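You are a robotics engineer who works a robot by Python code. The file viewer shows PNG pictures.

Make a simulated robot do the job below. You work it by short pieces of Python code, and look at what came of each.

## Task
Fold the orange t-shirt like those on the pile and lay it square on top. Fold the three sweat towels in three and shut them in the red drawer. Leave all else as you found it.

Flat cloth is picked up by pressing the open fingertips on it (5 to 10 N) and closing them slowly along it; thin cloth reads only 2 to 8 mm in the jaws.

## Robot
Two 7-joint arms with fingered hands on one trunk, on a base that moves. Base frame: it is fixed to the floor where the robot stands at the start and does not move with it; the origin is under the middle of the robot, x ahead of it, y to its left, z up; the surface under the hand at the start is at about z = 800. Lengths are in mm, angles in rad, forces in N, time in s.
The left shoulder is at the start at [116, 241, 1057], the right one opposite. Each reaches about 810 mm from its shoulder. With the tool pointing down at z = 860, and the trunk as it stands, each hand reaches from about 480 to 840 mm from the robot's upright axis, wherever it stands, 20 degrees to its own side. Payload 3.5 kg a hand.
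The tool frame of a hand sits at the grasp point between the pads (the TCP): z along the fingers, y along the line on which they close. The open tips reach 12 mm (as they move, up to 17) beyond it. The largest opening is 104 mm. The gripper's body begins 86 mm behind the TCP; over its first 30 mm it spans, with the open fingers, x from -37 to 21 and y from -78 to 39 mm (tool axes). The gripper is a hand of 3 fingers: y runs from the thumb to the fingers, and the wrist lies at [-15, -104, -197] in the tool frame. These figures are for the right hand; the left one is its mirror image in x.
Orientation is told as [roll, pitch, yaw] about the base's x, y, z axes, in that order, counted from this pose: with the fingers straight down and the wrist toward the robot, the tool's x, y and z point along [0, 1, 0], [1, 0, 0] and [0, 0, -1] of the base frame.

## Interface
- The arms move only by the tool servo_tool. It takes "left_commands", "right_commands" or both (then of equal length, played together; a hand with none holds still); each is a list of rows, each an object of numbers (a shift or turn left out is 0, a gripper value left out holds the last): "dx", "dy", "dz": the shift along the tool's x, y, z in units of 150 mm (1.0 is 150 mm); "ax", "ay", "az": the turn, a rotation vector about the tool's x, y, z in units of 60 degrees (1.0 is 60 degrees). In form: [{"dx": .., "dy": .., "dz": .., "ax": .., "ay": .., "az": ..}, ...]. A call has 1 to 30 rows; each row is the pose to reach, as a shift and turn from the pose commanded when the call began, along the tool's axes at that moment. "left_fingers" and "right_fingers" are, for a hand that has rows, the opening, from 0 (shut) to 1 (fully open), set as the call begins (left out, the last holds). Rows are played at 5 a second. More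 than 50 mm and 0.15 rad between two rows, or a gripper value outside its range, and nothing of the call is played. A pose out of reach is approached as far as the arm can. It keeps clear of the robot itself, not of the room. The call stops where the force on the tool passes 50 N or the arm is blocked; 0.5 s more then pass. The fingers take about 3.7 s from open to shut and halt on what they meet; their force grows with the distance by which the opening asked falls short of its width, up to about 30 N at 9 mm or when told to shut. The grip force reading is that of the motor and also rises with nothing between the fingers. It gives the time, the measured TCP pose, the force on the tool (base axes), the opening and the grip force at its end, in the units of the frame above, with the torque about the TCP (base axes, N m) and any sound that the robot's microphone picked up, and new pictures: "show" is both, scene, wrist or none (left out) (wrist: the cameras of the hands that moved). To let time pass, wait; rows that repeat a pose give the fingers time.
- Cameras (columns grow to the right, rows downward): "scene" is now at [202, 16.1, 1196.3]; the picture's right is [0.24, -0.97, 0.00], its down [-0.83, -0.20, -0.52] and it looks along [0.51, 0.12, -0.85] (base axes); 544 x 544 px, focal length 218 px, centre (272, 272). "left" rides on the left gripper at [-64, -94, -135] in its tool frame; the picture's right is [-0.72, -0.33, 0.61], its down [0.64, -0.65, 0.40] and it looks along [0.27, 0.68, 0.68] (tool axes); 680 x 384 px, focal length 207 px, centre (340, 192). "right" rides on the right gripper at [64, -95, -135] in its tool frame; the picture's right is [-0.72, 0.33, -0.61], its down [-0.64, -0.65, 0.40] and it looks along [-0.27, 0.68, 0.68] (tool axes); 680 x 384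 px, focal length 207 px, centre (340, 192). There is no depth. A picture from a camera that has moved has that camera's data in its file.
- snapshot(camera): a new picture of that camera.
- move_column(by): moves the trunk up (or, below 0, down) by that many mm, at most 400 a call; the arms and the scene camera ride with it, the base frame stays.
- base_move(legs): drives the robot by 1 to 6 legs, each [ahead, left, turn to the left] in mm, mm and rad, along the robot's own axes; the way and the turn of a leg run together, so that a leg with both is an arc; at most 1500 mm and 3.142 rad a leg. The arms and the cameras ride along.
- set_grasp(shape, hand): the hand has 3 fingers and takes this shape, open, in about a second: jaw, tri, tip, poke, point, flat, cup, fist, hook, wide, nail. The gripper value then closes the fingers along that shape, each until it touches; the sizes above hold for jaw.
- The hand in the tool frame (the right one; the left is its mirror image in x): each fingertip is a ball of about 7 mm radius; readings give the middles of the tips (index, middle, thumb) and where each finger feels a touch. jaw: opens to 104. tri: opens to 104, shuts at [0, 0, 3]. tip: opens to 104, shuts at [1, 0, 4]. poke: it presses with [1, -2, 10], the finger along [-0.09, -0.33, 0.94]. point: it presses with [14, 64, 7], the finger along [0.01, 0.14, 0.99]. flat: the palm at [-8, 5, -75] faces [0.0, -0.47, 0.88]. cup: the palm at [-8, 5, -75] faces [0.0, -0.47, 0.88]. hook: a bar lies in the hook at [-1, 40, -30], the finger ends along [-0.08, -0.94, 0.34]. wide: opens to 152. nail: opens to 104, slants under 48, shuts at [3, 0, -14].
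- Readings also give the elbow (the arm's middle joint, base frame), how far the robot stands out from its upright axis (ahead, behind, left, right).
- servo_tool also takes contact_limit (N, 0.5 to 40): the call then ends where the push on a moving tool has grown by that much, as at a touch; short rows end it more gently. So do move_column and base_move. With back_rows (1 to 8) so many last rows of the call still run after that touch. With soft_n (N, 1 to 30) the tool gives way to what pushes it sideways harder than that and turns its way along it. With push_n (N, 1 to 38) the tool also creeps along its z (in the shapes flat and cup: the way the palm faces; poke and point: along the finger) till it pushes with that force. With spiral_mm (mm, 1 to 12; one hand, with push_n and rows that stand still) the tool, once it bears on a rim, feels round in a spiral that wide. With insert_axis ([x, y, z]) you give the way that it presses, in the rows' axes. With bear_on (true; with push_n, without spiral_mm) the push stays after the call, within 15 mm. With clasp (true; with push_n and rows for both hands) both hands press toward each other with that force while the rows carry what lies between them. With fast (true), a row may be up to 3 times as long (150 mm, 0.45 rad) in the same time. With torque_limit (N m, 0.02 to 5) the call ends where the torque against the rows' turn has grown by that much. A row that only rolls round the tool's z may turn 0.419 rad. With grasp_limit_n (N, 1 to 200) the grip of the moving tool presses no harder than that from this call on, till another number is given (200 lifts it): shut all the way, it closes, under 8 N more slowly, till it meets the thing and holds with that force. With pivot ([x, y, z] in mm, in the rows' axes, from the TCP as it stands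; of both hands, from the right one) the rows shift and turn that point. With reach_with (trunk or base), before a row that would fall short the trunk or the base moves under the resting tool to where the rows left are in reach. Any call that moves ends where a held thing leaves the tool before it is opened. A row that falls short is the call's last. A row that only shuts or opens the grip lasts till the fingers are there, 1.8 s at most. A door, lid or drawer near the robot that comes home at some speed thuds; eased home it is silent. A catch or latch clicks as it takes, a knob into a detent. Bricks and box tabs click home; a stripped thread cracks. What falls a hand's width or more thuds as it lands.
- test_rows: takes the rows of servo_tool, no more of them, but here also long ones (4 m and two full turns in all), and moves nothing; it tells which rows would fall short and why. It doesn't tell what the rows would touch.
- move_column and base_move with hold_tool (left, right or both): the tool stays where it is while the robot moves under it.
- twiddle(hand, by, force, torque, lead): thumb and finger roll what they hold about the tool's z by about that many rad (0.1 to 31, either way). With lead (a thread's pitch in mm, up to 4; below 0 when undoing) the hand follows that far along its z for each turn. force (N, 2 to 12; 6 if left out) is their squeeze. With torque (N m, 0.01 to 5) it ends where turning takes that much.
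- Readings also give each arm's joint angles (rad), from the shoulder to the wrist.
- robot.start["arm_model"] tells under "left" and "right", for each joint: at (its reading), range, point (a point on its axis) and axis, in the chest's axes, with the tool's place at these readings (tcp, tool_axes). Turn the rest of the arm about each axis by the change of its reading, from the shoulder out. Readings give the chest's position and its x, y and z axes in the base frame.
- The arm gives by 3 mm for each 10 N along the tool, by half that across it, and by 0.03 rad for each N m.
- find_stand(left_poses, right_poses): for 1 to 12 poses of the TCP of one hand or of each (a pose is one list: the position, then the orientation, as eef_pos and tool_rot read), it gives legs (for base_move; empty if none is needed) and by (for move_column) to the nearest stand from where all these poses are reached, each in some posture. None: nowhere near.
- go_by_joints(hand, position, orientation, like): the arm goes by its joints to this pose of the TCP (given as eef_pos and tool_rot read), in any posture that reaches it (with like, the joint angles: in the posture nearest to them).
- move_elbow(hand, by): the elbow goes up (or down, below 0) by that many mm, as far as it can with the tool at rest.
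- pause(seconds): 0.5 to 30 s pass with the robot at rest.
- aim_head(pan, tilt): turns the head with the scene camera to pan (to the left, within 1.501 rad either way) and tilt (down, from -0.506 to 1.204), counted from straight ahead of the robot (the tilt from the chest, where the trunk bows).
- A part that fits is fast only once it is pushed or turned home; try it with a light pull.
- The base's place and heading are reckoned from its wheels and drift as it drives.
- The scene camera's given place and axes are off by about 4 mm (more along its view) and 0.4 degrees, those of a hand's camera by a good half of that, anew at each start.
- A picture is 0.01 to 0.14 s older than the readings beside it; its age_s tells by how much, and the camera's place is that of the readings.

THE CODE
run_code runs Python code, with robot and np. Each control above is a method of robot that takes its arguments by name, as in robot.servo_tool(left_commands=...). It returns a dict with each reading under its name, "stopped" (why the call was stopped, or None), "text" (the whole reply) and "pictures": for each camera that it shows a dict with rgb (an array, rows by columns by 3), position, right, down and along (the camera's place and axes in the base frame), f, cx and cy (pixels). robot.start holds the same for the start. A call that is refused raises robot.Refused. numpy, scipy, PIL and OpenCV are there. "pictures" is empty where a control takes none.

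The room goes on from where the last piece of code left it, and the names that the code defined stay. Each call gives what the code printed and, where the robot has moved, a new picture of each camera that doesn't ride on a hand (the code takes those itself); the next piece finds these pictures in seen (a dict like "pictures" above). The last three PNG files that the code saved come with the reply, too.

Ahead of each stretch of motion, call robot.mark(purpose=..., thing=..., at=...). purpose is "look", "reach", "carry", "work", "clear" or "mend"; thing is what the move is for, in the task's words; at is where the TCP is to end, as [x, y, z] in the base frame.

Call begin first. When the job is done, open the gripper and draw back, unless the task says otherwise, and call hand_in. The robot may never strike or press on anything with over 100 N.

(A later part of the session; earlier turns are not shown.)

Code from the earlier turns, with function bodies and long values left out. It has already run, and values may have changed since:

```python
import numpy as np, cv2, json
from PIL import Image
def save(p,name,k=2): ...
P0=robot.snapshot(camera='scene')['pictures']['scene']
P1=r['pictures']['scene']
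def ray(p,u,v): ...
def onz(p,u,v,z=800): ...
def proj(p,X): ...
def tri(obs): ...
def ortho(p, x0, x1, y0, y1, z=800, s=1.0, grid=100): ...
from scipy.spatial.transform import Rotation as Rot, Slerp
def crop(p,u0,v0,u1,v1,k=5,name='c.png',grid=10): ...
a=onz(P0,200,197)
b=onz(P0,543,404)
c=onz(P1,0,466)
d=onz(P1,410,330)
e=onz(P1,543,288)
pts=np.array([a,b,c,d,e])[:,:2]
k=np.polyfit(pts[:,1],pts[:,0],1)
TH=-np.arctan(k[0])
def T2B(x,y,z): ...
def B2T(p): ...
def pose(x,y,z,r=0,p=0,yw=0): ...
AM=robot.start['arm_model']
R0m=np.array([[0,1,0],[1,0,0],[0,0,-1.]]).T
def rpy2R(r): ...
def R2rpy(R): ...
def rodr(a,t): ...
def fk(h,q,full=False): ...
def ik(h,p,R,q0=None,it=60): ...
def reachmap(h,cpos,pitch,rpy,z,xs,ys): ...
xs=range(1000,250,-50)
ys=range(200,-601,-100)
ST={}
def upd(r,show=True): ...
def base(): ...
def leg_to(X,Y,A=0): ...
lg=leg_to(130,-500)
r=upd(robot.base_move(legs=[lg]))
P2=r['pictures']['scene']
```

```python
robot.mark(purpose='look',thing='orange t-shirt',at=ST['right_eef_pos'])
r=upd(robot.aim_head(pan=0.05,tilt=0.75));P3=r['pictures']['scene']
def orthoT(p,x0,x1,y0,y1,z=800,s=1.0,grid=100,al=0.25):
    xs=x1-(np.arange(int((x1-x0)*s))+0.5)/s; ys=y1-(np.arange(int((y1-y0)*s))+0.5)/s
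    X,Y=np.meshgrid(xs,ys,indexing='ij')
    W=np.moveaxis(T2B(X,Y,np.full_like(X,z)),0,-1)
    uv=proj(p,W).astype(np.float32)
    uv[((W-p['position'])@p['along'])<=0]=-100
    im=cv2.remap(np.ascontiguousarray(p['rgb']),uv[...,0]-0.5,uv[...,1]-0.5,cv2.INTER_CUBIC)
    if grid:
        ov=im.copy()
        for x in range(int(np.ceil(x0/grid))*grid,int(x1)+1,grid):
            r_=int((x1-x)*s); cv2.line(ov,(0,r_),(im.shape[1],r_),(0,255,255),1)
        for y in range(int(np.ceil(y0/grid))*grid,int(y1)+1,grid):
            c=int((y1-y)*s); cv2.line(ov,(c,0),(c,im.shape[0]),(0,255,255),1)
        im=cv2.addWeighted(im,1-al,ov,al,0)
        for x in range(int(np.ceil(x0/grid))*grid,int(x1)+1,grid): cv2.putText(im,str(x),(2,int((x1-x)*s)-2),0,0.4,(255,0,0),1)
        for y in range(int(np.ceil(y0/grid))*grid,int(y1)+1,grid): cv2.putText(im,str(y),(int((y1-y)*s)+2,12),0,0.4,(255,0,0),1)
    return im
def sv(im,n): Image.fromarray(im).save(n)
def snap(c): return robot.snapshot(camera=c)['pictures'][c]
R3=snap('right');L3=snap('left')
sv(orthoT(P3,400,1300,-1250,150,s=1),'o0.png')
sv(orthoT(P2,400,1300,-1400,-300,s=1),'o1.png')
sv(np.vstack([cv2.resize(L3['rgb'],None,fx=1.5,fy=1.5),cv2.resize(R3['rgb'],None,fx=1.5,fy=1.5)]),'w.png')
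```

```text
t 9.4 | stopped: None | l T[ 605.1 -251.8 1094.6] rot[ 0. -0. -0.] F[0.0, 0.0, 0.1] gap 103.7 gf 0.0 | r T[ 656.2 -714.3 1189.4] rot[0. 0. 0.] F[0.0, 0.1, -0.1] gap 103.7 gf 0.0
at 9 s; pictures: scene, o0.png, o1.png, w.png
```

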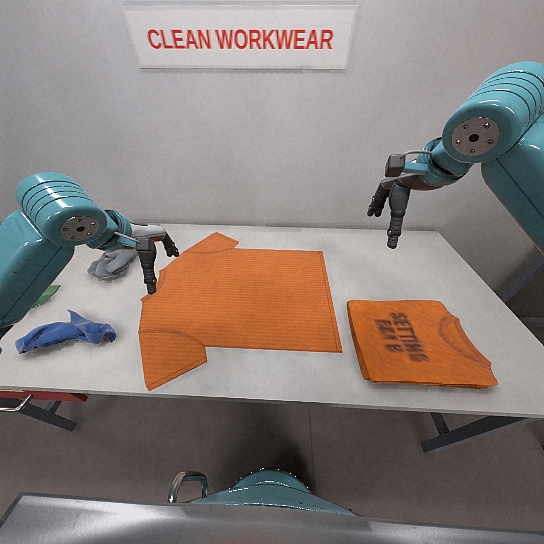

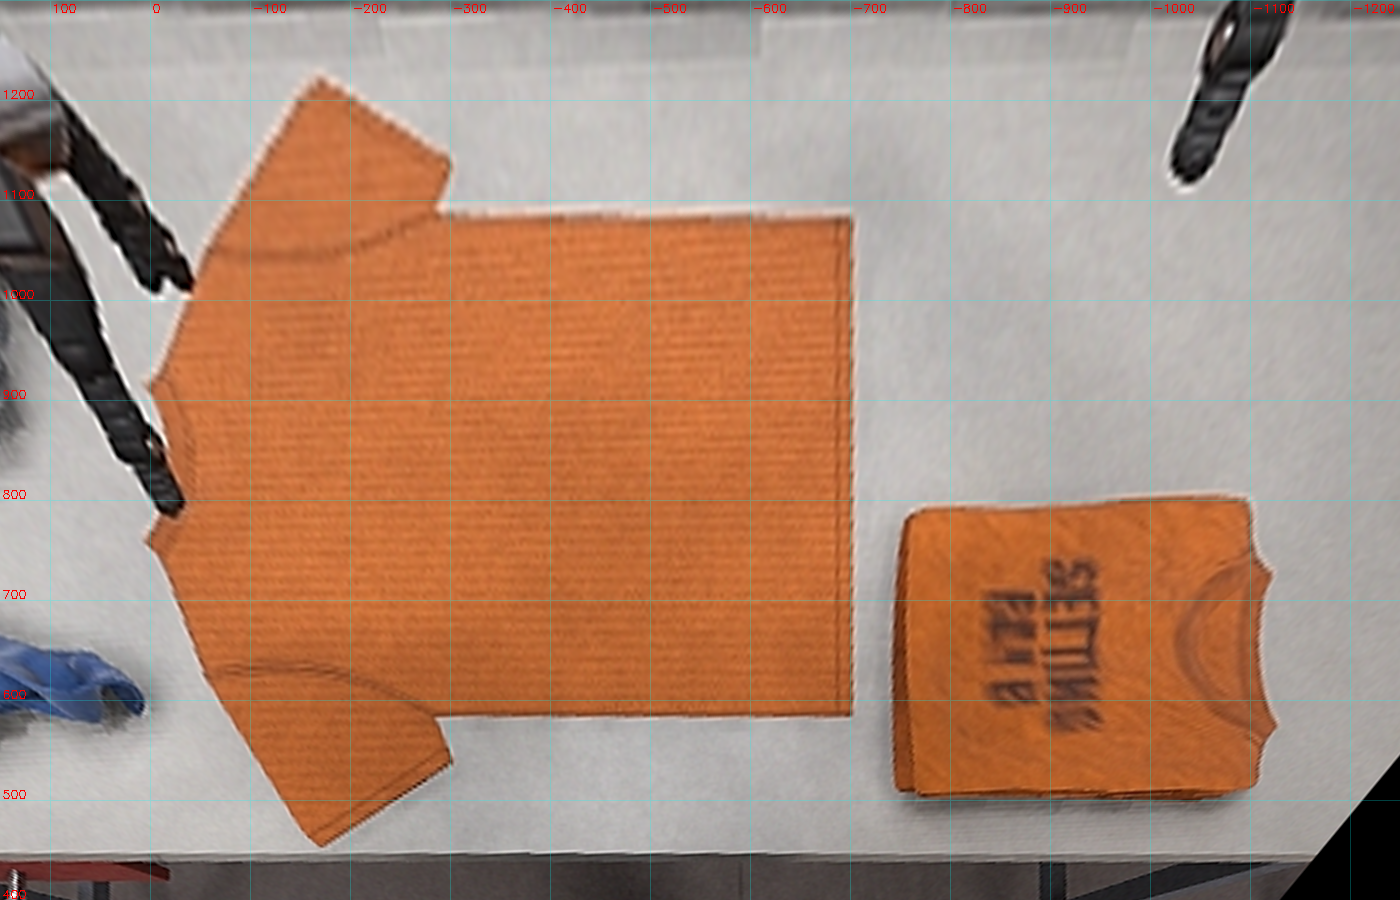

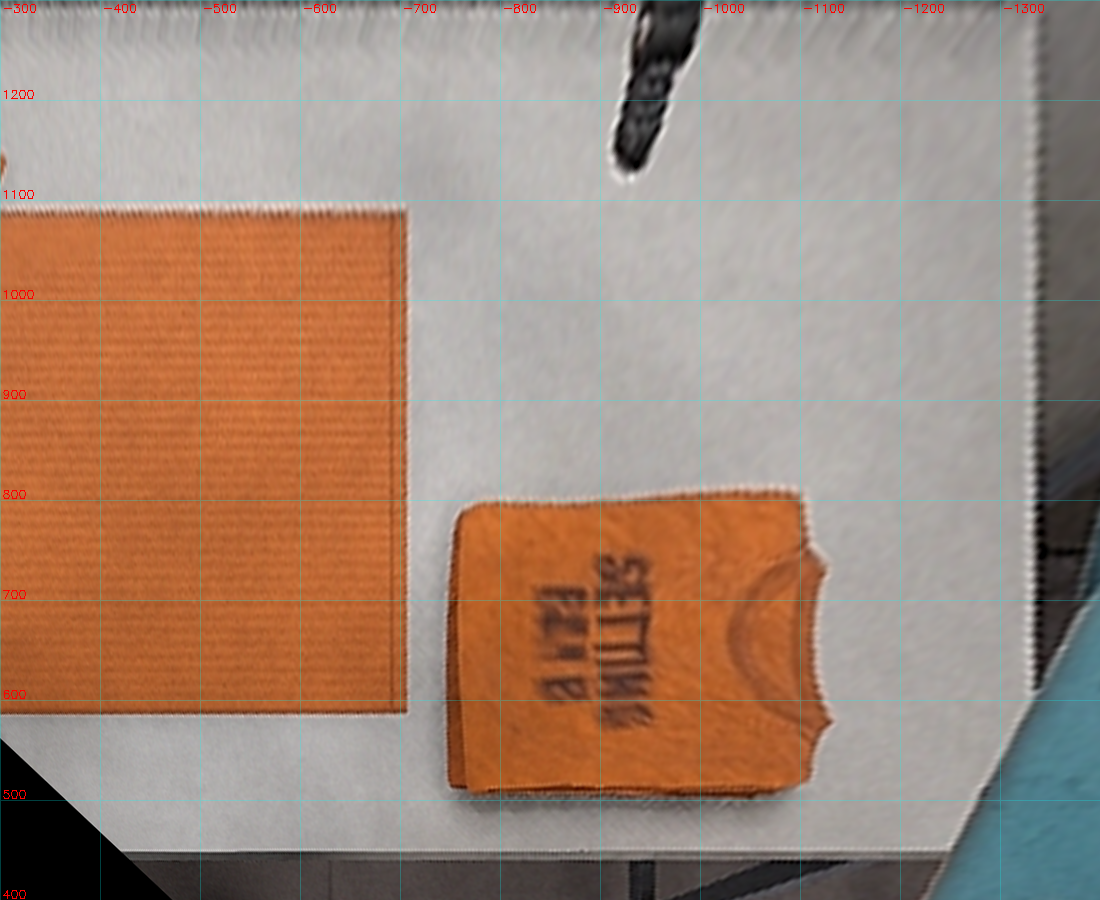

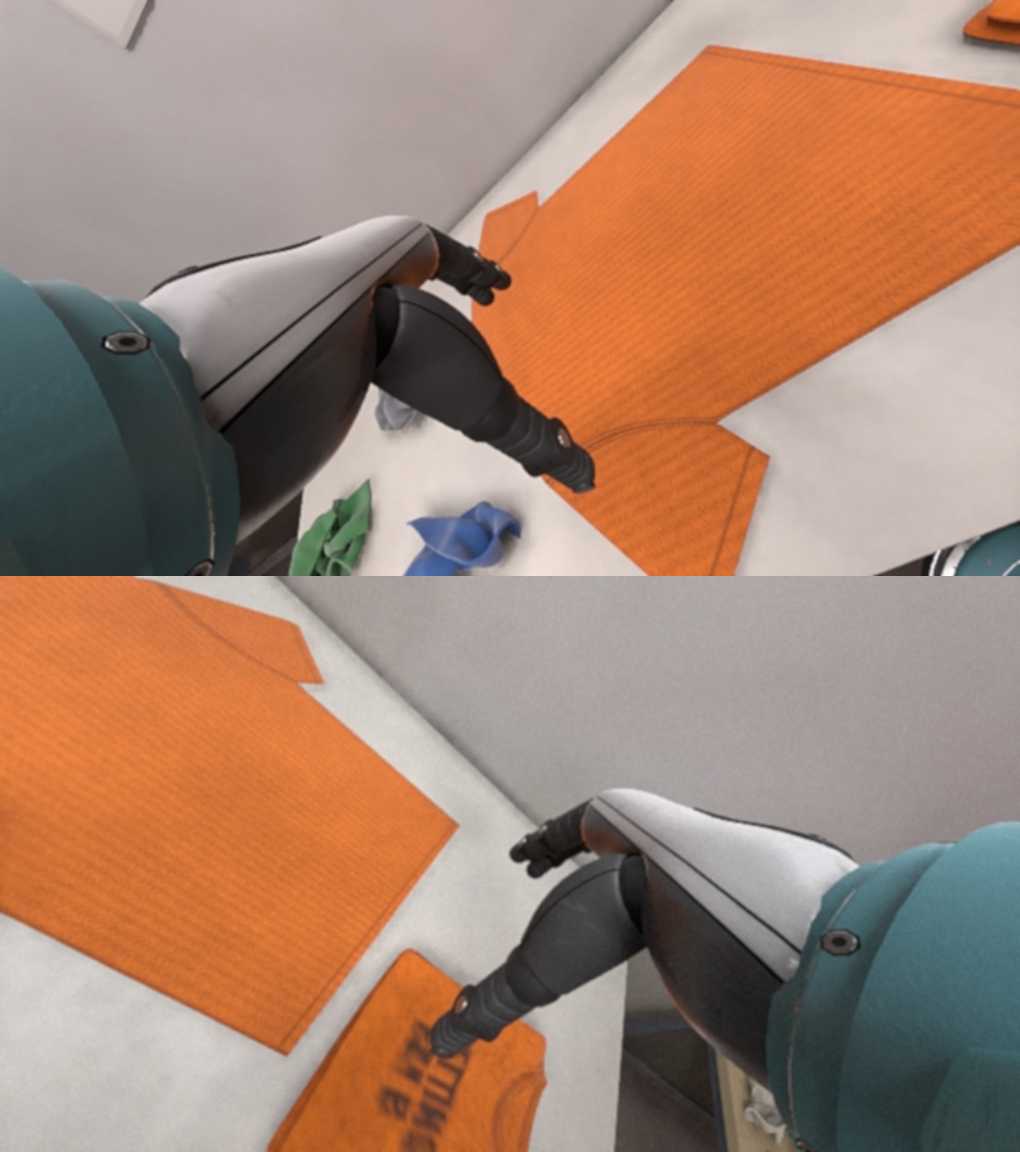

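```python
crop(P3,335,285,510,400,k=7,name='c0.png')
crop(P2,195,280,335,400,k=8,name='c1.png')
a=cv2.resize(R3['rgb'][230:384,160:400],None,fx=4,fy=4,interpolation=cv2.INTER_CUBIC)
b=cv2.resize(L3['rgb'][0:60,620:680],None,fx=8,fy=8,interpolation=cv2.INTER_CUBIC)
im=np.zeros((620,1450,3),np.uint8);im[:a.shape[0],:a.shape[1]]=a;im[:480,965:965+480]=b;sv(im,'c2.png')
```

```text
at 9 s; pictures: c0.png, c1.png, c2.png
```

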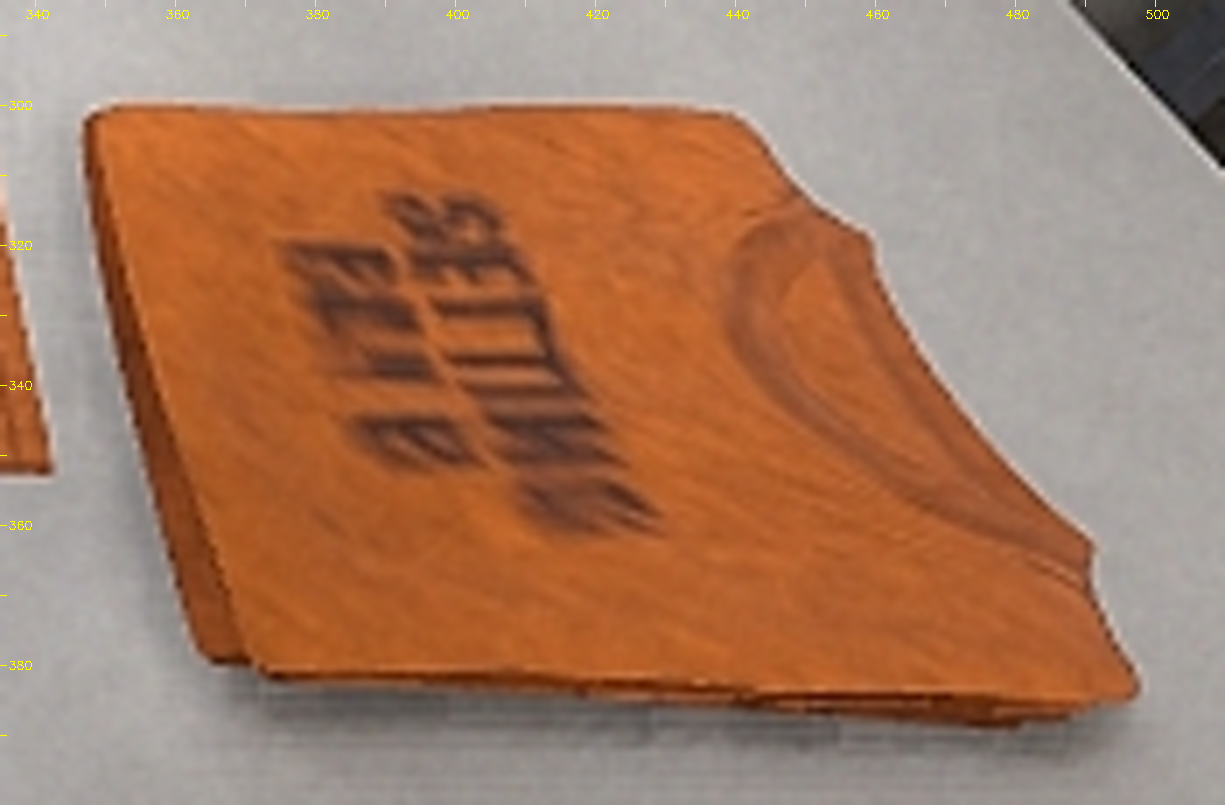

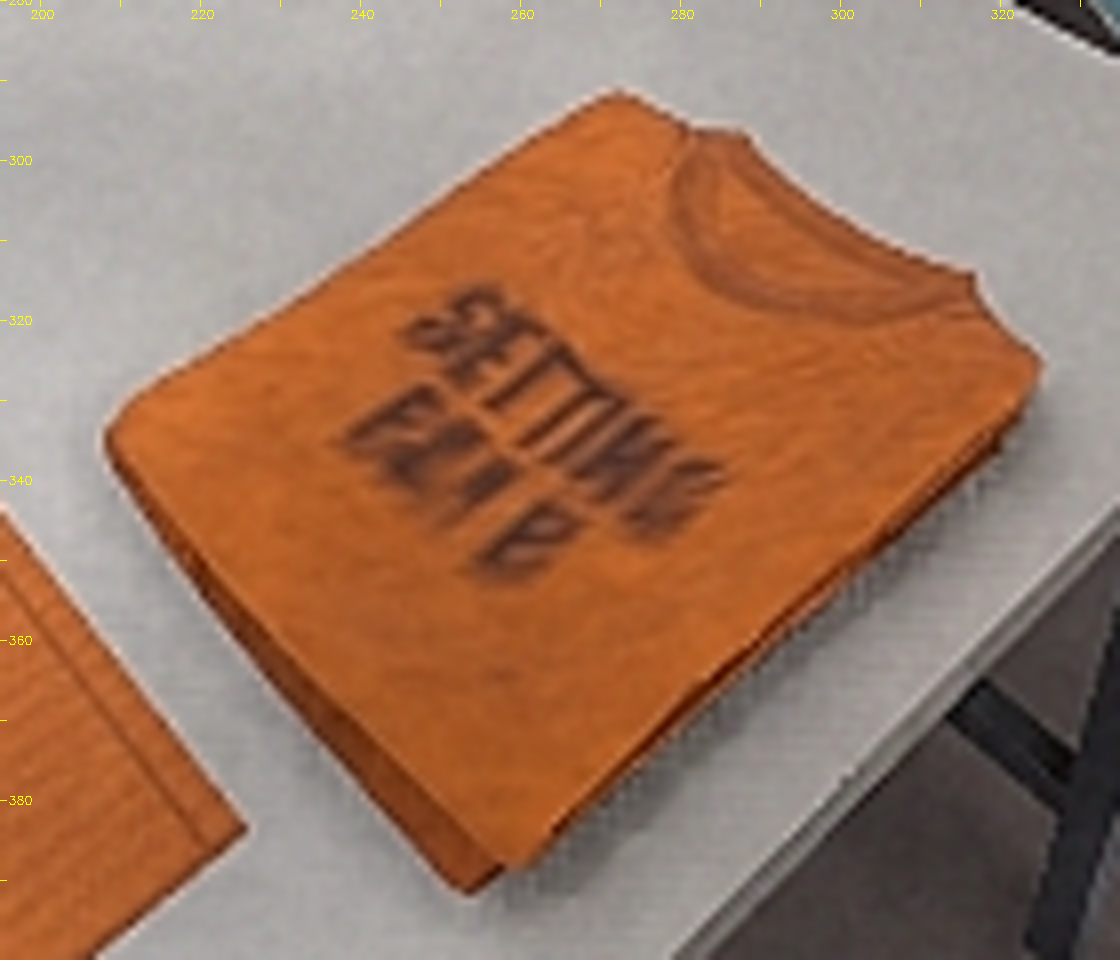

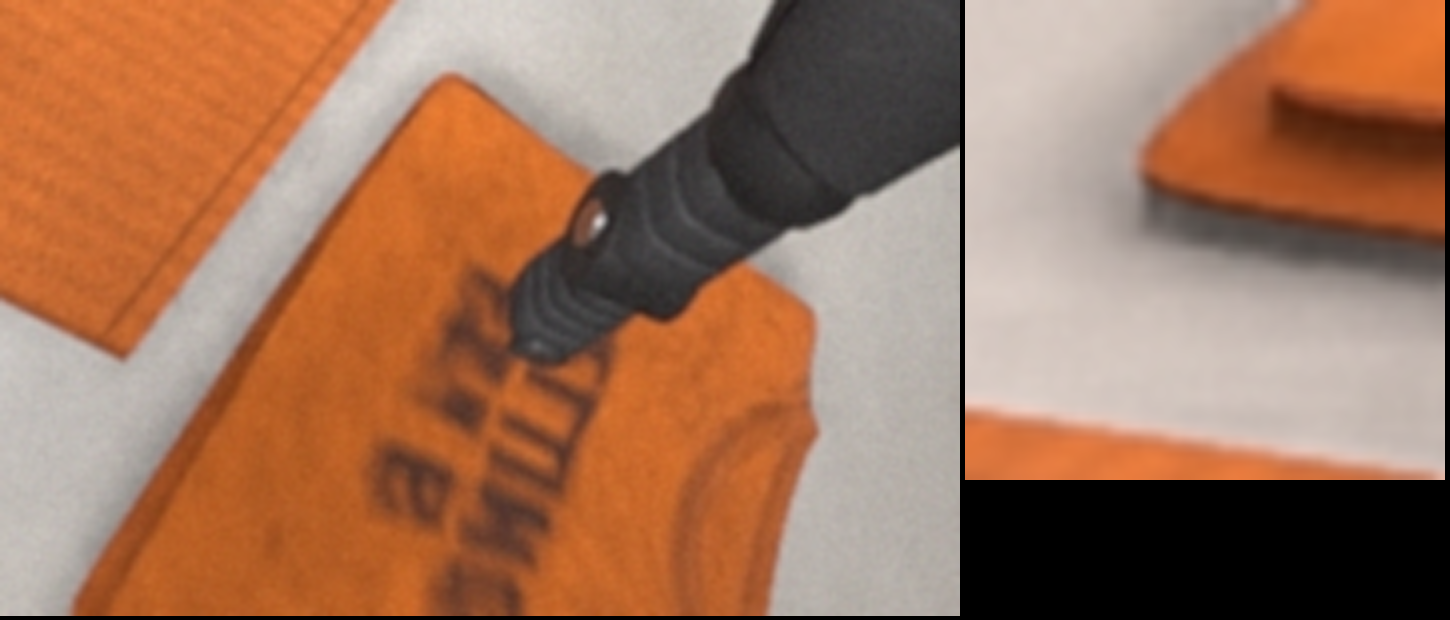

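```python
def pt(obs):
    X,e=tri(obs);return B2T(X).round(1),e
c0=lambda x,y:(P3,335+x/7,285+y/7); c1=lambda x,y:(P2,195+x/8,280+y/8); c2=lambda x,y:(R3,160+x/4,230+y/4); c3=lambda x,y:(L3,620+(x-965)/8,y/8)
print('hem near',pt([c0(52,472),c1(247,828),c2(125,360)]))
print('top far-left',pt([c0(97,108),c1(112,418),c2(450,72),c3(1272,90)]))
print('low far-left',pt([c0(85,125),c1(103,440),c3(1142,165)]))
print('collar far',pt([c0(872,236),c1(745,132),c2(818,432)]))
print('sh far',pt([c0(735,114),c1(620,92),c2(812,310)]))
for n,o in [('top NL',c0(262,677)),('top NR',c0(1138,692)),('top FR',c0(735,114)),('top FL',c0(97,108)),('col far',c0(872,236)),('col near',c0(1093,545)),('low NL',c0(203,660))]:
    print(n,[B2T(onz(*o,z=z)).round() for z in (815,830,845)])
```

```text
hem near (array([ 580.2, -703.1,  810.8]), [array([ 1.5, -0.2]), array([0. , 0.9]), array([-0.8, -1.6])])
top far-left (array([ 752.8, -751. ,  840.6]), [array([1.4, 0.5]), array([-0.4,  1.6]), array([-1.5,  1.6]), array([-6.7, -3.5])])
low far-left (array([ 757.9, -747.6,  825.3]), [array([ 0.7, -0.3]), array([-0.2,  1.4]), array([-1.1, -1.4])])
collar far (array([  708.3, -1100.6,   826.6]), [array([ 0.6, -0.5]), array([-0. ,  0.6]), array([ 0.1, -0.1])])
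sh far (array([  770.6, -1065.5,   835.6]), [array([ 0.7, -0.1]), array([-0.5,  0.7]), array([0.7, 0.1])])
top NL [array([ 498., -762.,  815.]), array([ 493., -755.,  830.]), array([ 487., -749.,  845.])]
top NR [array([  509., -1090.,   815.]), array([  503., -1076.,   830.]), array([  496., -1061.,   845.])]
top FR [array([  788., -1082.,   815.]), array([  775., -1068.,   830.]), array([  762., -1054.,   845.])]
top FL [array([ 777., -757.,  815.]), array([ 764., -751.,  830.]), array([ 751., -745.,  845.])]
col far [array([  715., -1109.,   815.]), array([  704., -1094.,   830.]), array([  692., -1079.,   845.])]
col near [array([  566., -1112.,   815.]), array([  558., -1097.,   830.]), array([  551., -1082.,   845.])]
low NL [array([ 504., -741.,  815.]), array([ 498., -735.,  830.]), array([ 492., -729.,  845.])]
at 9 s; pictures: none, as the robot has not moved
```

```python
def chest_at(z): return np.array([93.6-(z-1063)*0.33,0,z]),0.273-(z-1063)*0.000935
xs=range(850,200,-50);ys=range(100,-501,-100)
for z in (1263,1163):
    c,p=chest_at(z)
    reachmap('right',c,p,[0,0,0],812,xs,ys)
c,p=chest_at(1163)
reachmap('right',c,p,[0,0,0],1040,xs,ys)
reachmap('right',c,p,[0,0.5,0],830,xs,ys)
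print(B2T(P3['position']),P3['along'])
```

```text
right [  27.6    0.  1263. ] 0.08600000000000002 [0, 0, 0] 812
       100    0 -100 -200 -300 -400 -500
  850    .    .    .    .    .    .    .
  800    .    .    .    .    .    .    .
  750    .    .    .    .    .    .    .
  700    .    .    .    .    .    .    .
  650    .    .    #    #    #    #    .
  600    .    #    #    #    #    #    #
  550    #    #    #    #    #    #    #
  500    #    #    #    #    #    #    #
  450    #    #    #    #    #    #    #
  400    #    #    #    #    #    #    #
  350    #    #    #    #    #    #    #
  300    #    #    #    #    #    #    #
  250    #    #    #    #    #    #    #
right [  60.6    0.  1163. ] 0.17950000000000002 [0, 0, 0] 812
       100    0 -100 -200 -300 -400 -500
  850    .    .    .    .    .    .    .
  800    .    .    .    .    .    .    .
  750    .    .    .    .    .    .    .
  700    .    #    #    #    #    #    .
  650    .    #    #    #    #    #    #
  600    #    #    #    #    #    #    #
  550    #    #    #    #    #    #    #
  500    #    #    #    #    #    #    #
  450    #    #    #    #    #    #    #
  400    #    #    #    #    #    #    #
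  350    #    #    #    .    .    #    #
  300    #    #    .    .    .    #    #
  250    #    #    .    .    .    .    #
right [  60.6    0.  1163. ] 0.17950000000000002 [0, 0, 0] 1040
       100    0 -100 -200 -300 -400 -500
  850    .    .    .    .    .    .    .
  800    .    .    .    .    .    .    .
  750    .    .    #    #    #    .    .
  700    .    #    #    #    #    #    .
  650    #    #    #    #    #    #    #
  600    #    #    #    #    #    #    #
  550    #    #    #    #    #    #    #
  500    #    #    #    #    #    #    #
  450    #    #    #    #    #    #    #
  400    #    #    #    .    #    #    #
  350    #    #    .    .    .    #    #
  300    #    #    .    .    .    .    #
  250    #    #    .    .    .    .    #
right [  60.6    0.  1163. ] 0.17950000000000002 [0, 0.5, 0] 830
       100    0 -100 -200 -300 -400 -500
  850    .    .    .    .    .    .    .
  800    .    .    .    .    .    .    .
  750    .    .    .    .    .    .    .
  700    .    .    .    .    .    .    .
  650    .    .    .    #    .    .    .
  600    .    #    #    #    #    #    .
  550    .    #    #    #    #    #    #
  500    #    #    #    #    #    #    #
  450    #    #    #    #    #    #    #
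  400    #    #    #    #    #    #    #
  350    #    #    #    #    #    #    #
  300    #    #    #    #    #    #    #
  250    #    #    .    .    .    #    #
[ 261.4101822  -505.46803721 1423.        ] [ 0.6816 -0.2656 -0.6818]
at 9 s; pictures: none, as the robot has not moved
```

```python
from scipy.interpolate import PchipInterpolator
RT=Rot.from_euler('z',TH).as_matrix()
def cur(h):
    return B2T(ST[h+'_eef_pos']),RT.T@rpy2R(ST[h+'_tool_rot'])
def W(x,y,z,r=0,p=0,yw=0): return (np.array([x,y,z],float),rpy2R([r,p,yw]))
def torows(h,poses):
    p0,R0=cur(h);rows=[]
    for p,R in poses:
        d=R0.T@(p-p0)/150;a=Rot.from_matrix(R0.T@R).as_rotvec()/(np.pi/3)
        rows.append(dict(zip(['dx','dy','dz','ax','ay','az'],[float(v) for v in np.r_[d,a]])))
    return rows
def plan(wps,step=35,rstep=0.11,ease=True,n=None):
    # wps: {hand:[poses]} equal length; smooth path through them from the present pose
    full={h:[cur(h)]+list(w) for h,w in wps.items()}
    m=len(next(iter(full.values())))
    seg=[max(max(np.linalg.norm(f[i+1][0]-f[i][0])/step,Rot.from_matrix(f[i][1].T@f[i+1][1]).magnitude()/rstep,1e-3) for f in full.values()) for i in range(m-1)]
    t=np.r_[0,np.cumsum(seg)]
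    N=n or max(1,int(np.ceil(t[-1]))+(2 if ease and t[-1]>2 else 0))
    while True:
        w=np.ones(N)
        if ease and N>=5: w[0]=w[-1]=0.35;w[1]=w[-2]=0.75
        ts=np.minimum(np.cumsum(w)/w.sum()*t[-1],t[-1])
        out={};ok=True
        for h,f in full.items():
            P=PchipInterpolator(t,np.array([a[0] for a in f]))(ts)
            Rs=Slerp(t,Rot.from_matrix(np.array([a[1] for a in f])))(ts).as_matrix()
            out[h]=list(zip(P,Rs));pp=[f[0]]+out[h]
            for a,b in zip(pp[:-1],pp[1:]):
                if np.linalg.norm(a[0]-b[0])>48 or Rot.from_matrix(a[1].T@b[1]).magnitude()>0.143: ok=False
        if ok: return out
        N+=1
def play(paths,fl=None,fr=None,show=True,**kw):
    N=len(next(iter(paths.values())));k=int(np.ceil(N/30));sz=int(np.ceil(N/k))
    for i in range(0,N,sz):
        a={h+'_commands':torows(h,p[i:i+sz]) for h,p in paths.items()}
        if fl is not None and 'left' in paths:a['left_fingers']=fl
        if fr is not None and 'right' in paths:a['right_fingers']=fr
        r=upd(robot.servo_tool(**a,**kw),show and i+sz>=N)
        if r['stopped']:
            print('STOP',r['stopped']);break
    return r
def go(L=None,R=None,fl=None,fr=None,step=35,rstep=0.11,n=None,ease=True,**kw):
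    w={}
    if L:w['left']=L
    if R:w['right']=R
    return play(plan(w,step,rstep,ease,n),fl,fr,**kw)
def test(L=None,R=None):
    a={}
    if L:a['left_commands']=torows('left',L)
    if R:a['right_commands']=torows('right',R)
    print(robot.test_rows(**a)['text'])
def mark(purpose,thing,at): robot.mark(purpose=purpose,thing=thing,at=[round(float(v),1) for v in T2B(*at)])
mark('reach','orange t-shirt',(485,-174,812))
r=upd(robot.move_column(by=-100));print(r['chest position'],r['chest axes'][0])
Lw=[W(520,-195,900),W(487,-174,848)];Rw=[W(630,-695,930),W(615,-686,848)]
test(Lw+[W(487,-174,810)],Rw+[W(615,-686,810)])
```

```text
t 11.2 | stopped: None | l T[ 604.8 -251.9  995.5] rot[-0.   -0.01 -0.  ] F[0.0, -0.3, 0.1] gap 103.7 gf 0.1 | r T[ 655.5 -713.5 1090. ] rot[ 0. -0.  0.] F[0.4, 0.3, 0.1] gap 103.7 gf 0.1 
[-37.3, -541.1, 1163.4] [0.8995, -0.4052, -0.1636]
every row is in reach
left fingertips at the last pose, as now bent (base frame): [[425.0, -385.0, 806.0], [433.0, -370.0, 805.0], [320.0, -332.0, 808.0]]
right fingertips at the last pose, as now bent (base frame): [[338.0, -896.0, 806.0], [332.0, -912.0, 805.0], [229.0, -854.0, 808.0]]
at 11 s; pictures: scene
```

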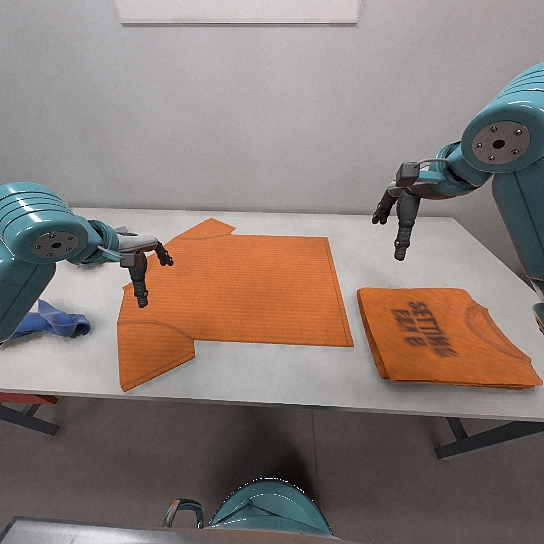

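```python
P4=seen['scene']
r=go(Lw,Rw,fl=0.33,fr=0.33,show=True)
print(r['left_fingertips'],r['right_fingertips'])
def tips(h):
    p,R=cur(h);return np.array([p+R@np.array(t) for t in ST[h+'_fingertips']])
def wrist(name='w.png',k=2):
    global Lp,Rp
    Lp=snap('left');Rp=snap('right')
    sv(np.vstack([cv2.resize(q['rgb'],None,fx=k,fy=k,interpolation=cv2.INTER_CUBIC) for q in (Lp,Rp)]),name)
wrist()
print(tips('left').round(1),tips('right').round(1))
a=orthoT(Lp,400,650,-320,-70,z=801,s=2.5,grid=20);b=orthoT(Rp,500,750,-800,-550,z=801,s=2.5,grid=20)
sv(np.hstack([a,b]),'o0.png')
```

```text
t 13.7 | stopped: None | l T[ 486.6 -173.3  847.5] rot[-0.  0. -0.] F[0.2, 0.1, 0.5] gap 33.1 gf 0.0 | r T[ 615.1 -687.3  847.5] rot[ 0.  0. -0.] F[0.2, 0.0, 0.2] gap 34.7 gf 0.1 {"left joints allow a turn about the tool's z of": [4.189, 0.0], "right joints allow a turn about the tool's z of": [0.698, -4.014]}
[[-5.8, 23.5, 3.9], [11.5, 23.9, 3.7], [-0.5, -26.0, 2.8]] [[6.1, 24.1, 3.8], [-10.6, 24.1, 4.6], [0.6, -24.9, 2.4]]
[[ 510.1 -179.2  843.6]
 [ 510.5 -161.9  843.7]
 [ 460.6 -173.7  844.8]] [[ 639.2 -681.2  843.7]
 [ 639.2 -697.9  842.9]
 [ 590.2 -686.6  845.1]]
at 14 s; pictures: scene, w.png, o0.png
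```

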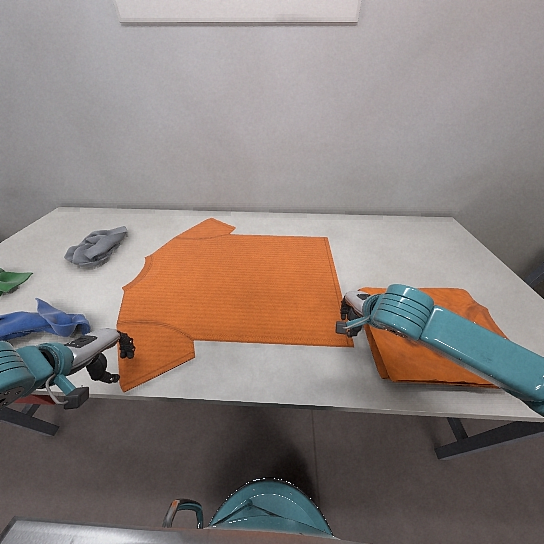

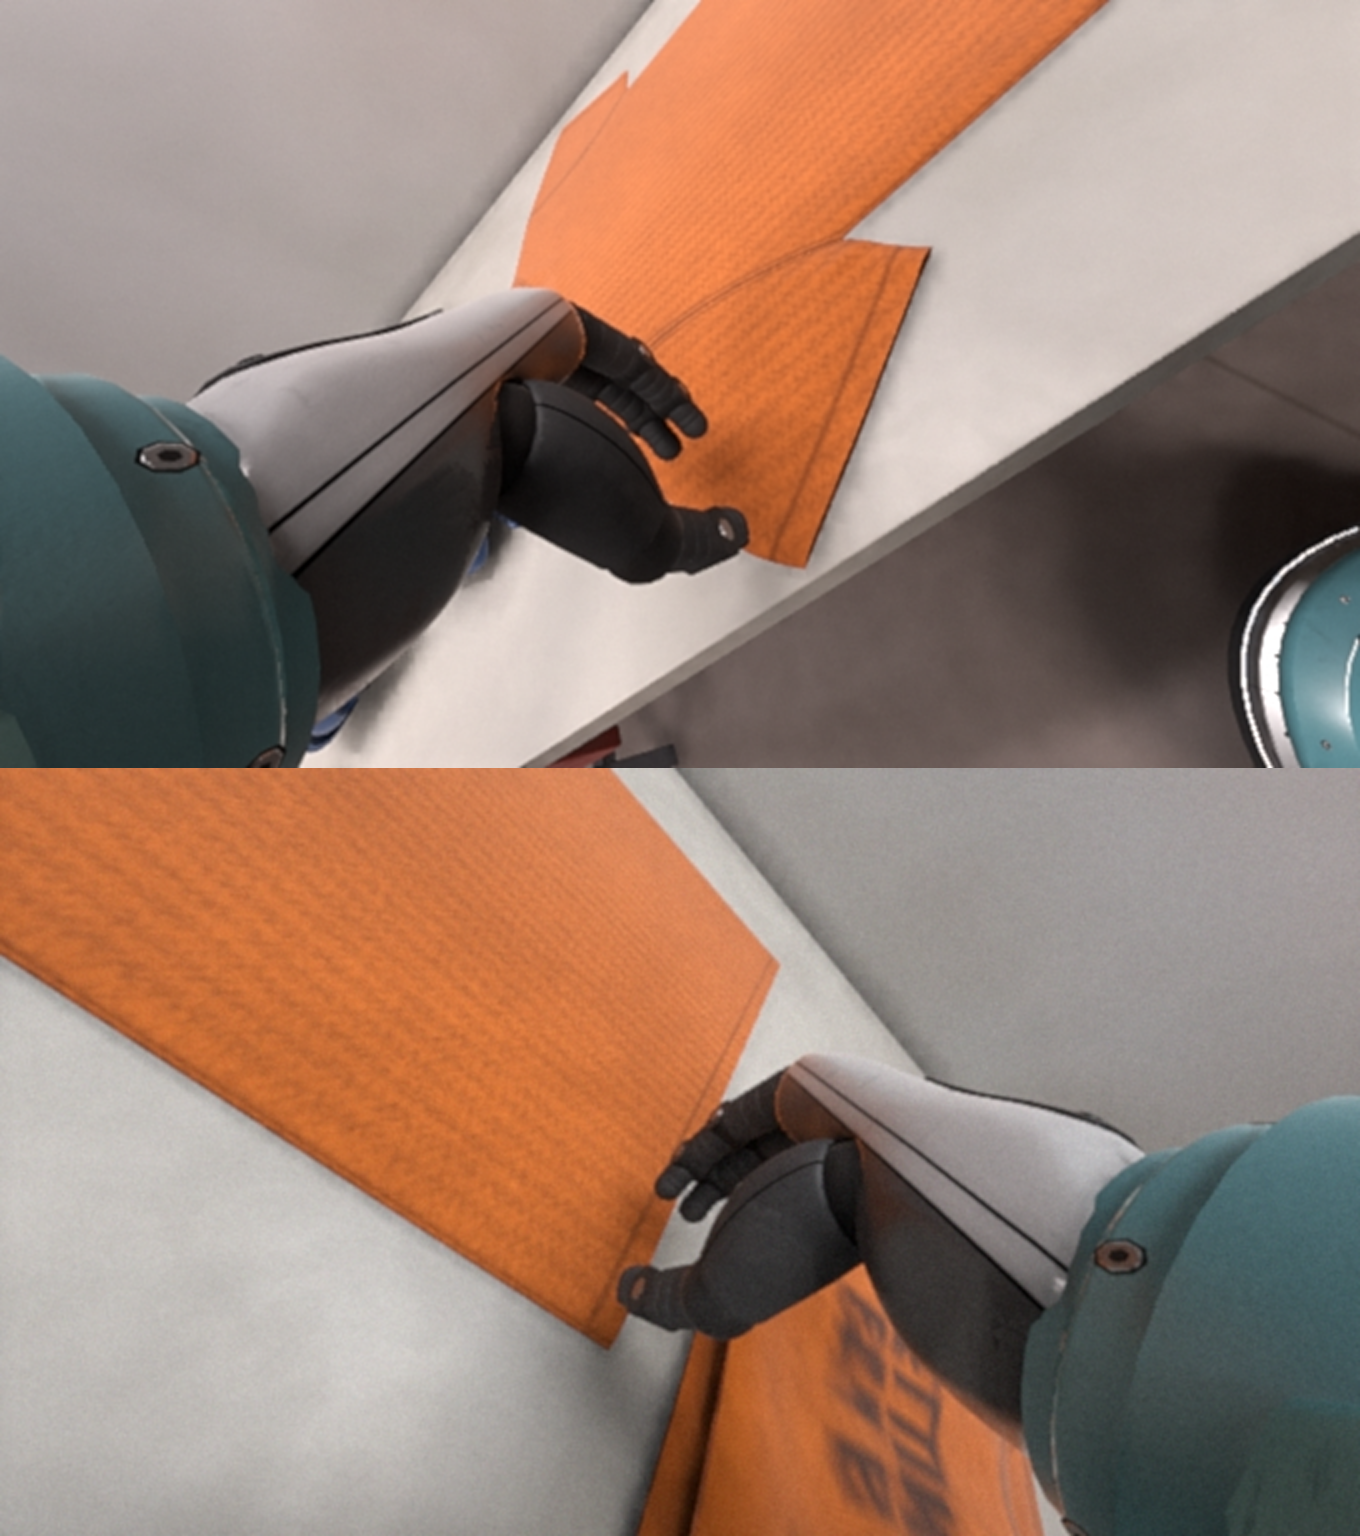

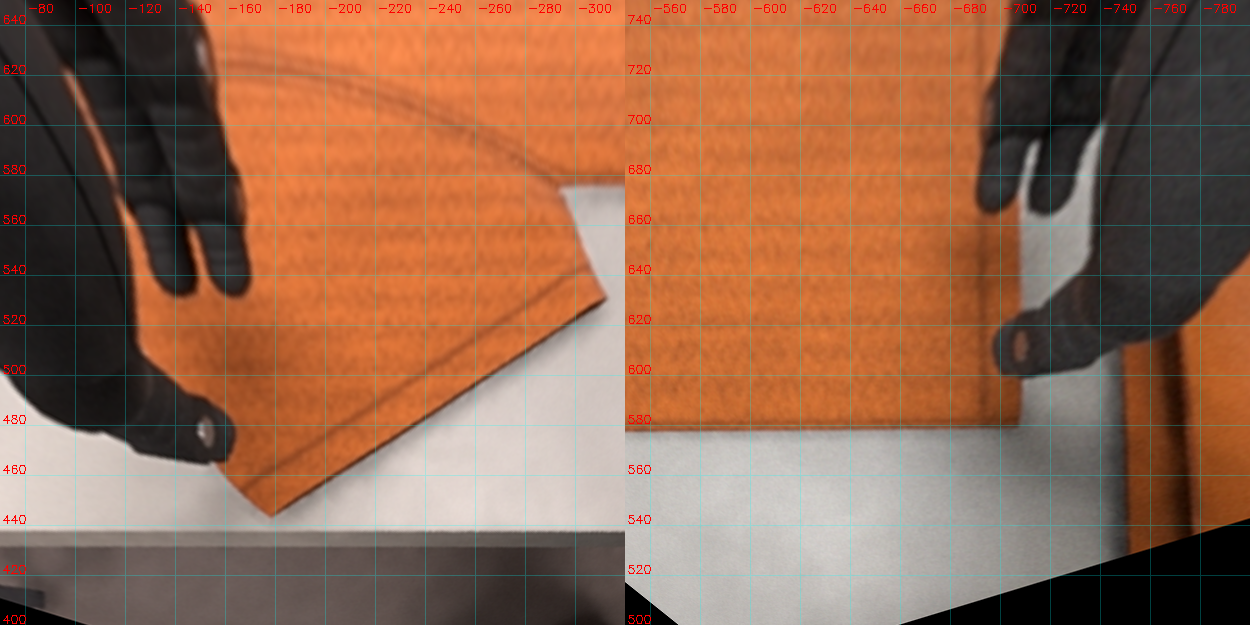

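```python
Lp0,Rp0=Lp,Rp
r=go([W(477,-182,819)],[W(608,-689,819)],step=12)
def still(hands,n,fl=None,fr=None,show=True,**kw):
    a={h+'_commands':[{'dx':0.0}]*n for h in hands}
    if fl is not None:a['left_fingers']=fl
    if fr is not None:a['right_fingers']=fr
    return upd(robot.servo_tool(**a,**kw),show)
B=('left','right')
r=still(B,5,push_n=7)
print(r['text'])
```

```text
t 15.3 | stopped: None | l T[ 477.5 -182.4  819. ] rot[0. 0. 0.] F[0.5, 0.0, 0.4] gap 33.1 gf 0.1 | r T[ 607.6 -689.1  819. ] rot[0. 0. 0.] F[0.3, 0.1, 0.0] gap 34.7 gf 0.0 {"left joints allow a turn about the tool's z of": [4.538, 0.0], "right joints allow a turn about the tool's z of": [0.698, -4.014]}
t 16.8 | stopped: None | l T[ 477.8 -182.7  813.1] rot[0. 0. 0.] F[0.1, 0.9, 7.5] gap 35.0 gf 0.0 | r T[ 608.7 -689.2  813.1] rot[ 0.   -0.01 -0.  ] F[0.1, 0.0, 7.9] gap 33.8 gf 0.0 {'left_mean force': [0.24, 0.33, 4.63], 'right_mean force': [0.38, -0.17, 4.01], "left joints allow a turn about the tool's z of": [4.538, -1.396], "right joints allow a turn about the tool's z of": [1.745, -3.84]}
time_s: 16.8
left_eef_pos: [362.1, -361.3, 813.1]
left_tool_rot: [0.005, 0.0, -0.417]
left_ft_force: [0.1, 0.9, 7.5]
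left_mean force: [0.24, 0.33, 4.63]
left_wrist_torque: [0.03, 0.08, -0.01]
left_finger_gap: 35.0
left_finger_force: 0.0
left_shape: jaw
left_fingertips: [[-5.8, 23.5, 3.9], [11.5, 23.9, 3.7], [-0.5, -26.0, 2.8]]
left_joint angles: [-0.435, 0.993, 0.136, 2.475, 0.442, -1.141, 0.745]
left_elbow: [123.0, -70.0, 1010.0]
right_eef_pos: [275.6, -877.3, 813.1]
right_tool_rot: [0.002, -0.01, -0.421]
right_ft_force: [0.1, 0.0, 7.9]
right_mean force: [0.38, -0.17, 4.01]
right_wrist_torque: [-0.1, -0.09, -0.04]
right_finger_gap: 33.8
right_finger_force: 0.0
right_shape: jaw
right_fingertips: [[6.1, 24.1, 3.8], [-10.6, 24.1, 4.6], [0.6, -24.9, 2.4]]
right_joint angles: [0.826, 0.771, -1.04, 2.11, 0.37, -1.422, 1.114]
right_elbow: [-56.0, -1008.0, 984.0]
left joints allow a turn about the tool's z of: [4.538, -1.396]
right joints allow a turn about the tool's z of: [1.745, -3.84]
trunk travel left (down, up): [-257.0, 497.0]
robot x, y, heading: [-89.9, -515.2, -0.424]
stands out: [540.0, 240.0, 570.0, 510.0]
chest position: [-37.5, -541.1, 1163.0]
chest axes: [[0.8995, -0.4051, -0.1637], [0.4107, 0.9118, 0.0001], [0.1492, -0.0673, 0.9865]]
head pan, tilt: [0.052, 0.75]
at 17 s; pictures: scene
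```

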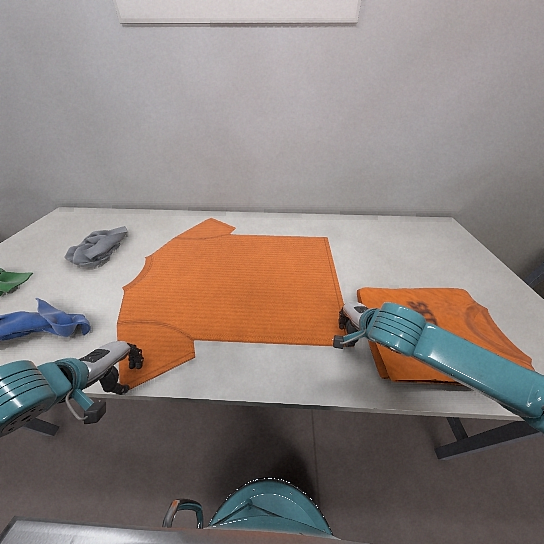

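```python
mark('work','orange t-shirt',(477,-182,813))
r=still(B,9,fl=0,fr=0,push_n=7)
print([l for l in r['text'].split('\n') if 'touch' in l or 'tips' in l or 'sound' in l])
def wz(name='w.png',k=4):
    global Lp,Rp
    Lp=snap('left');Rp=snap('right')
    sv(np.hstack([cv2.resize(Lp['rgb'][150:350,280:480],None,fx=k,fy=k,interpolation=cv2.INTER_CUBIC),cv2.resize(Rp['rgb'][150:350,200:400],None,fx=k,fy=k,interpolation=cv2.INTER_CUBIC)]),name)
wz()
```

```text
t 20.8 | stopped: None | l T[ 478.1 -182.7  813.4] rot[0. 0. 0.] F[-0.3, -1.1, 6.5] gap 0.0 gf 29.8 | r T[ 608.7 -688.7  813.2] rot[ 0.   -0.01 -0.  ] F[0.2, -0.1, 7.3] gap 0.0 gf 30.1 {'left_mean force': [-0.13, -0.88, 6.47], 'right_mean force': [0.31, 0.0, 6.85], "left joints allow a turn about the tool's z of": [4.538, -1.396], "right joints allow a turn about the tool's z of": [1.745, -3.84]}
['left_fingertips: [[-5.5, -0.9, 3.4], [10.8, 1.2, 3.8], [1.7, -9.8, 2.7]]', 'right_fingertips: [[5.9, 4.0, 3.8], [-11.9, 0.7, 2.4], [-1.1, -6.7, 3.2]]']
at 21 s; pictures: scene, w.png
```

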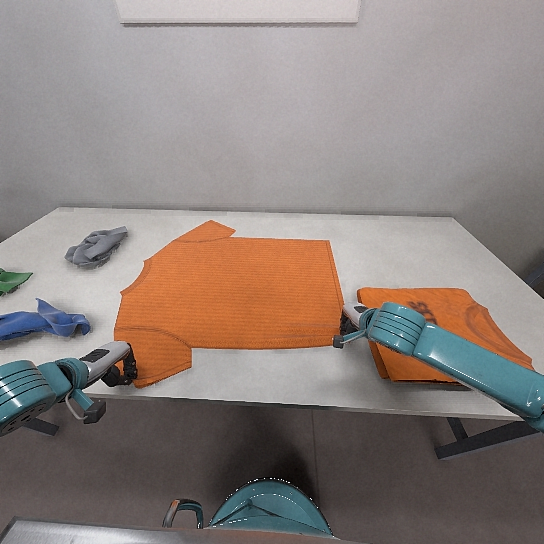

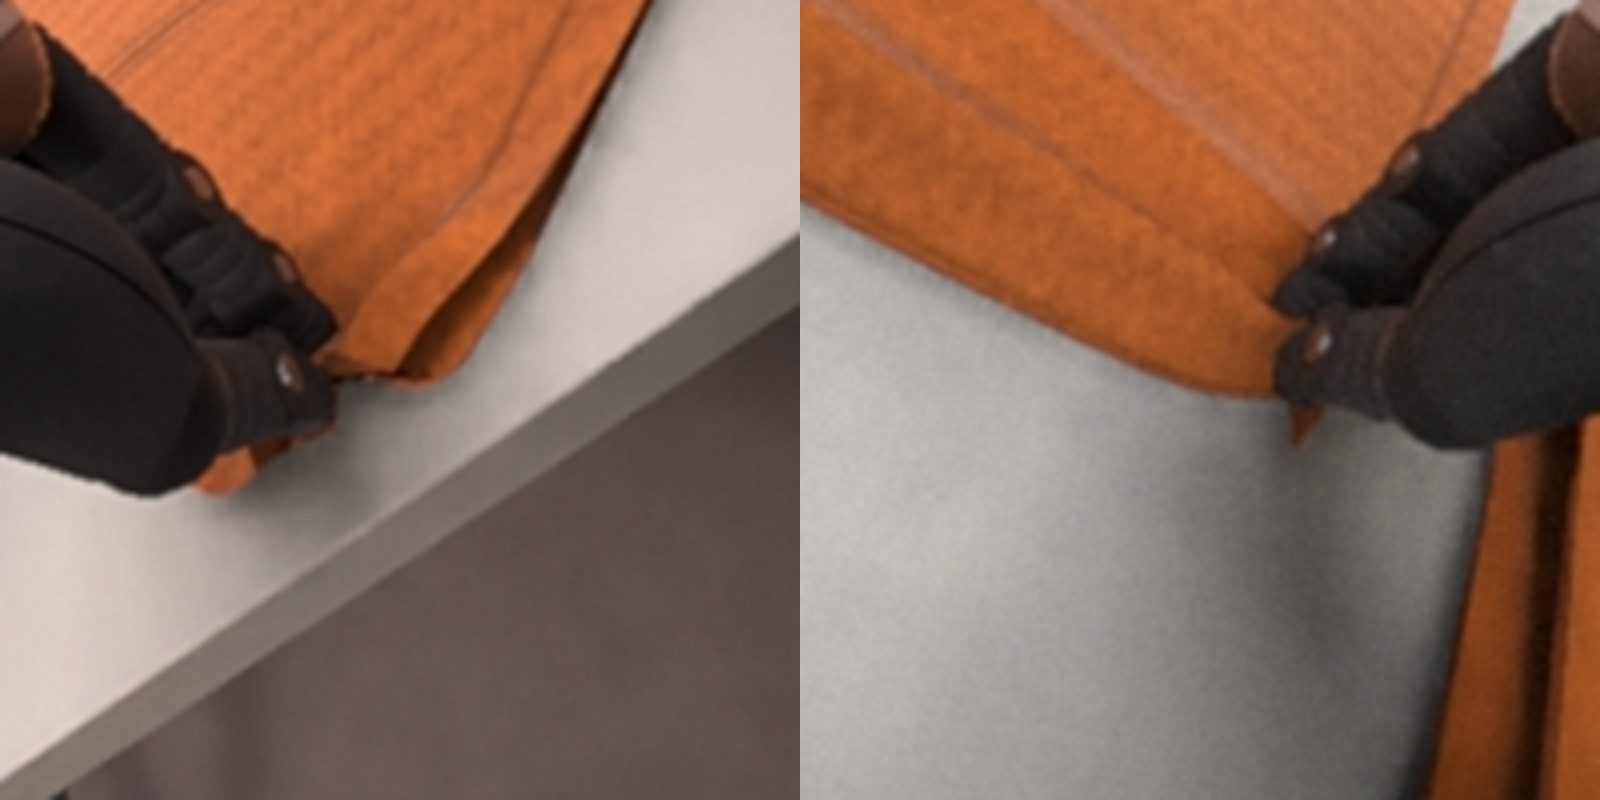

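```python
P5=seen['scene']
mark('work','orange t-shirt',(455,-184,838))
r=go([W(474,-182,826),W(457,-184,838)],[W(605,-689,826),W(588,-691,838)],step=10)
wz()
P6=snap('scene')
sv(orthoT(P6,350,1300,-900,150,s=1,z=803),'o0.png')
```

```text
t 22.9 | stopped: None | l T[ 472.5 -180.8  824.8] rot[-0.  0.  0.] F[0.4, -0.7, 0.0] gap 0.0 gf 29.7 | r T[ 596.6 -689.4  830.5] rot[-0.01  0.01  0.  ] F[0.6, 0.1, -0.4] gap 0.0 gf 30.9 {'left hand out of reach, approached as far as the arm can': 'row 4 (row 4: joint 4 at its end (1 is at the shoulder); short by 9.0 mm and 0.0 rad)', "left joints allow a turn about the tool's z of": [4.538, 0.0], "right joints allow a turn about the tool's z of": [0.698, -4.014]}
at 24 s; pictures: scene, w.png, o0.png
```

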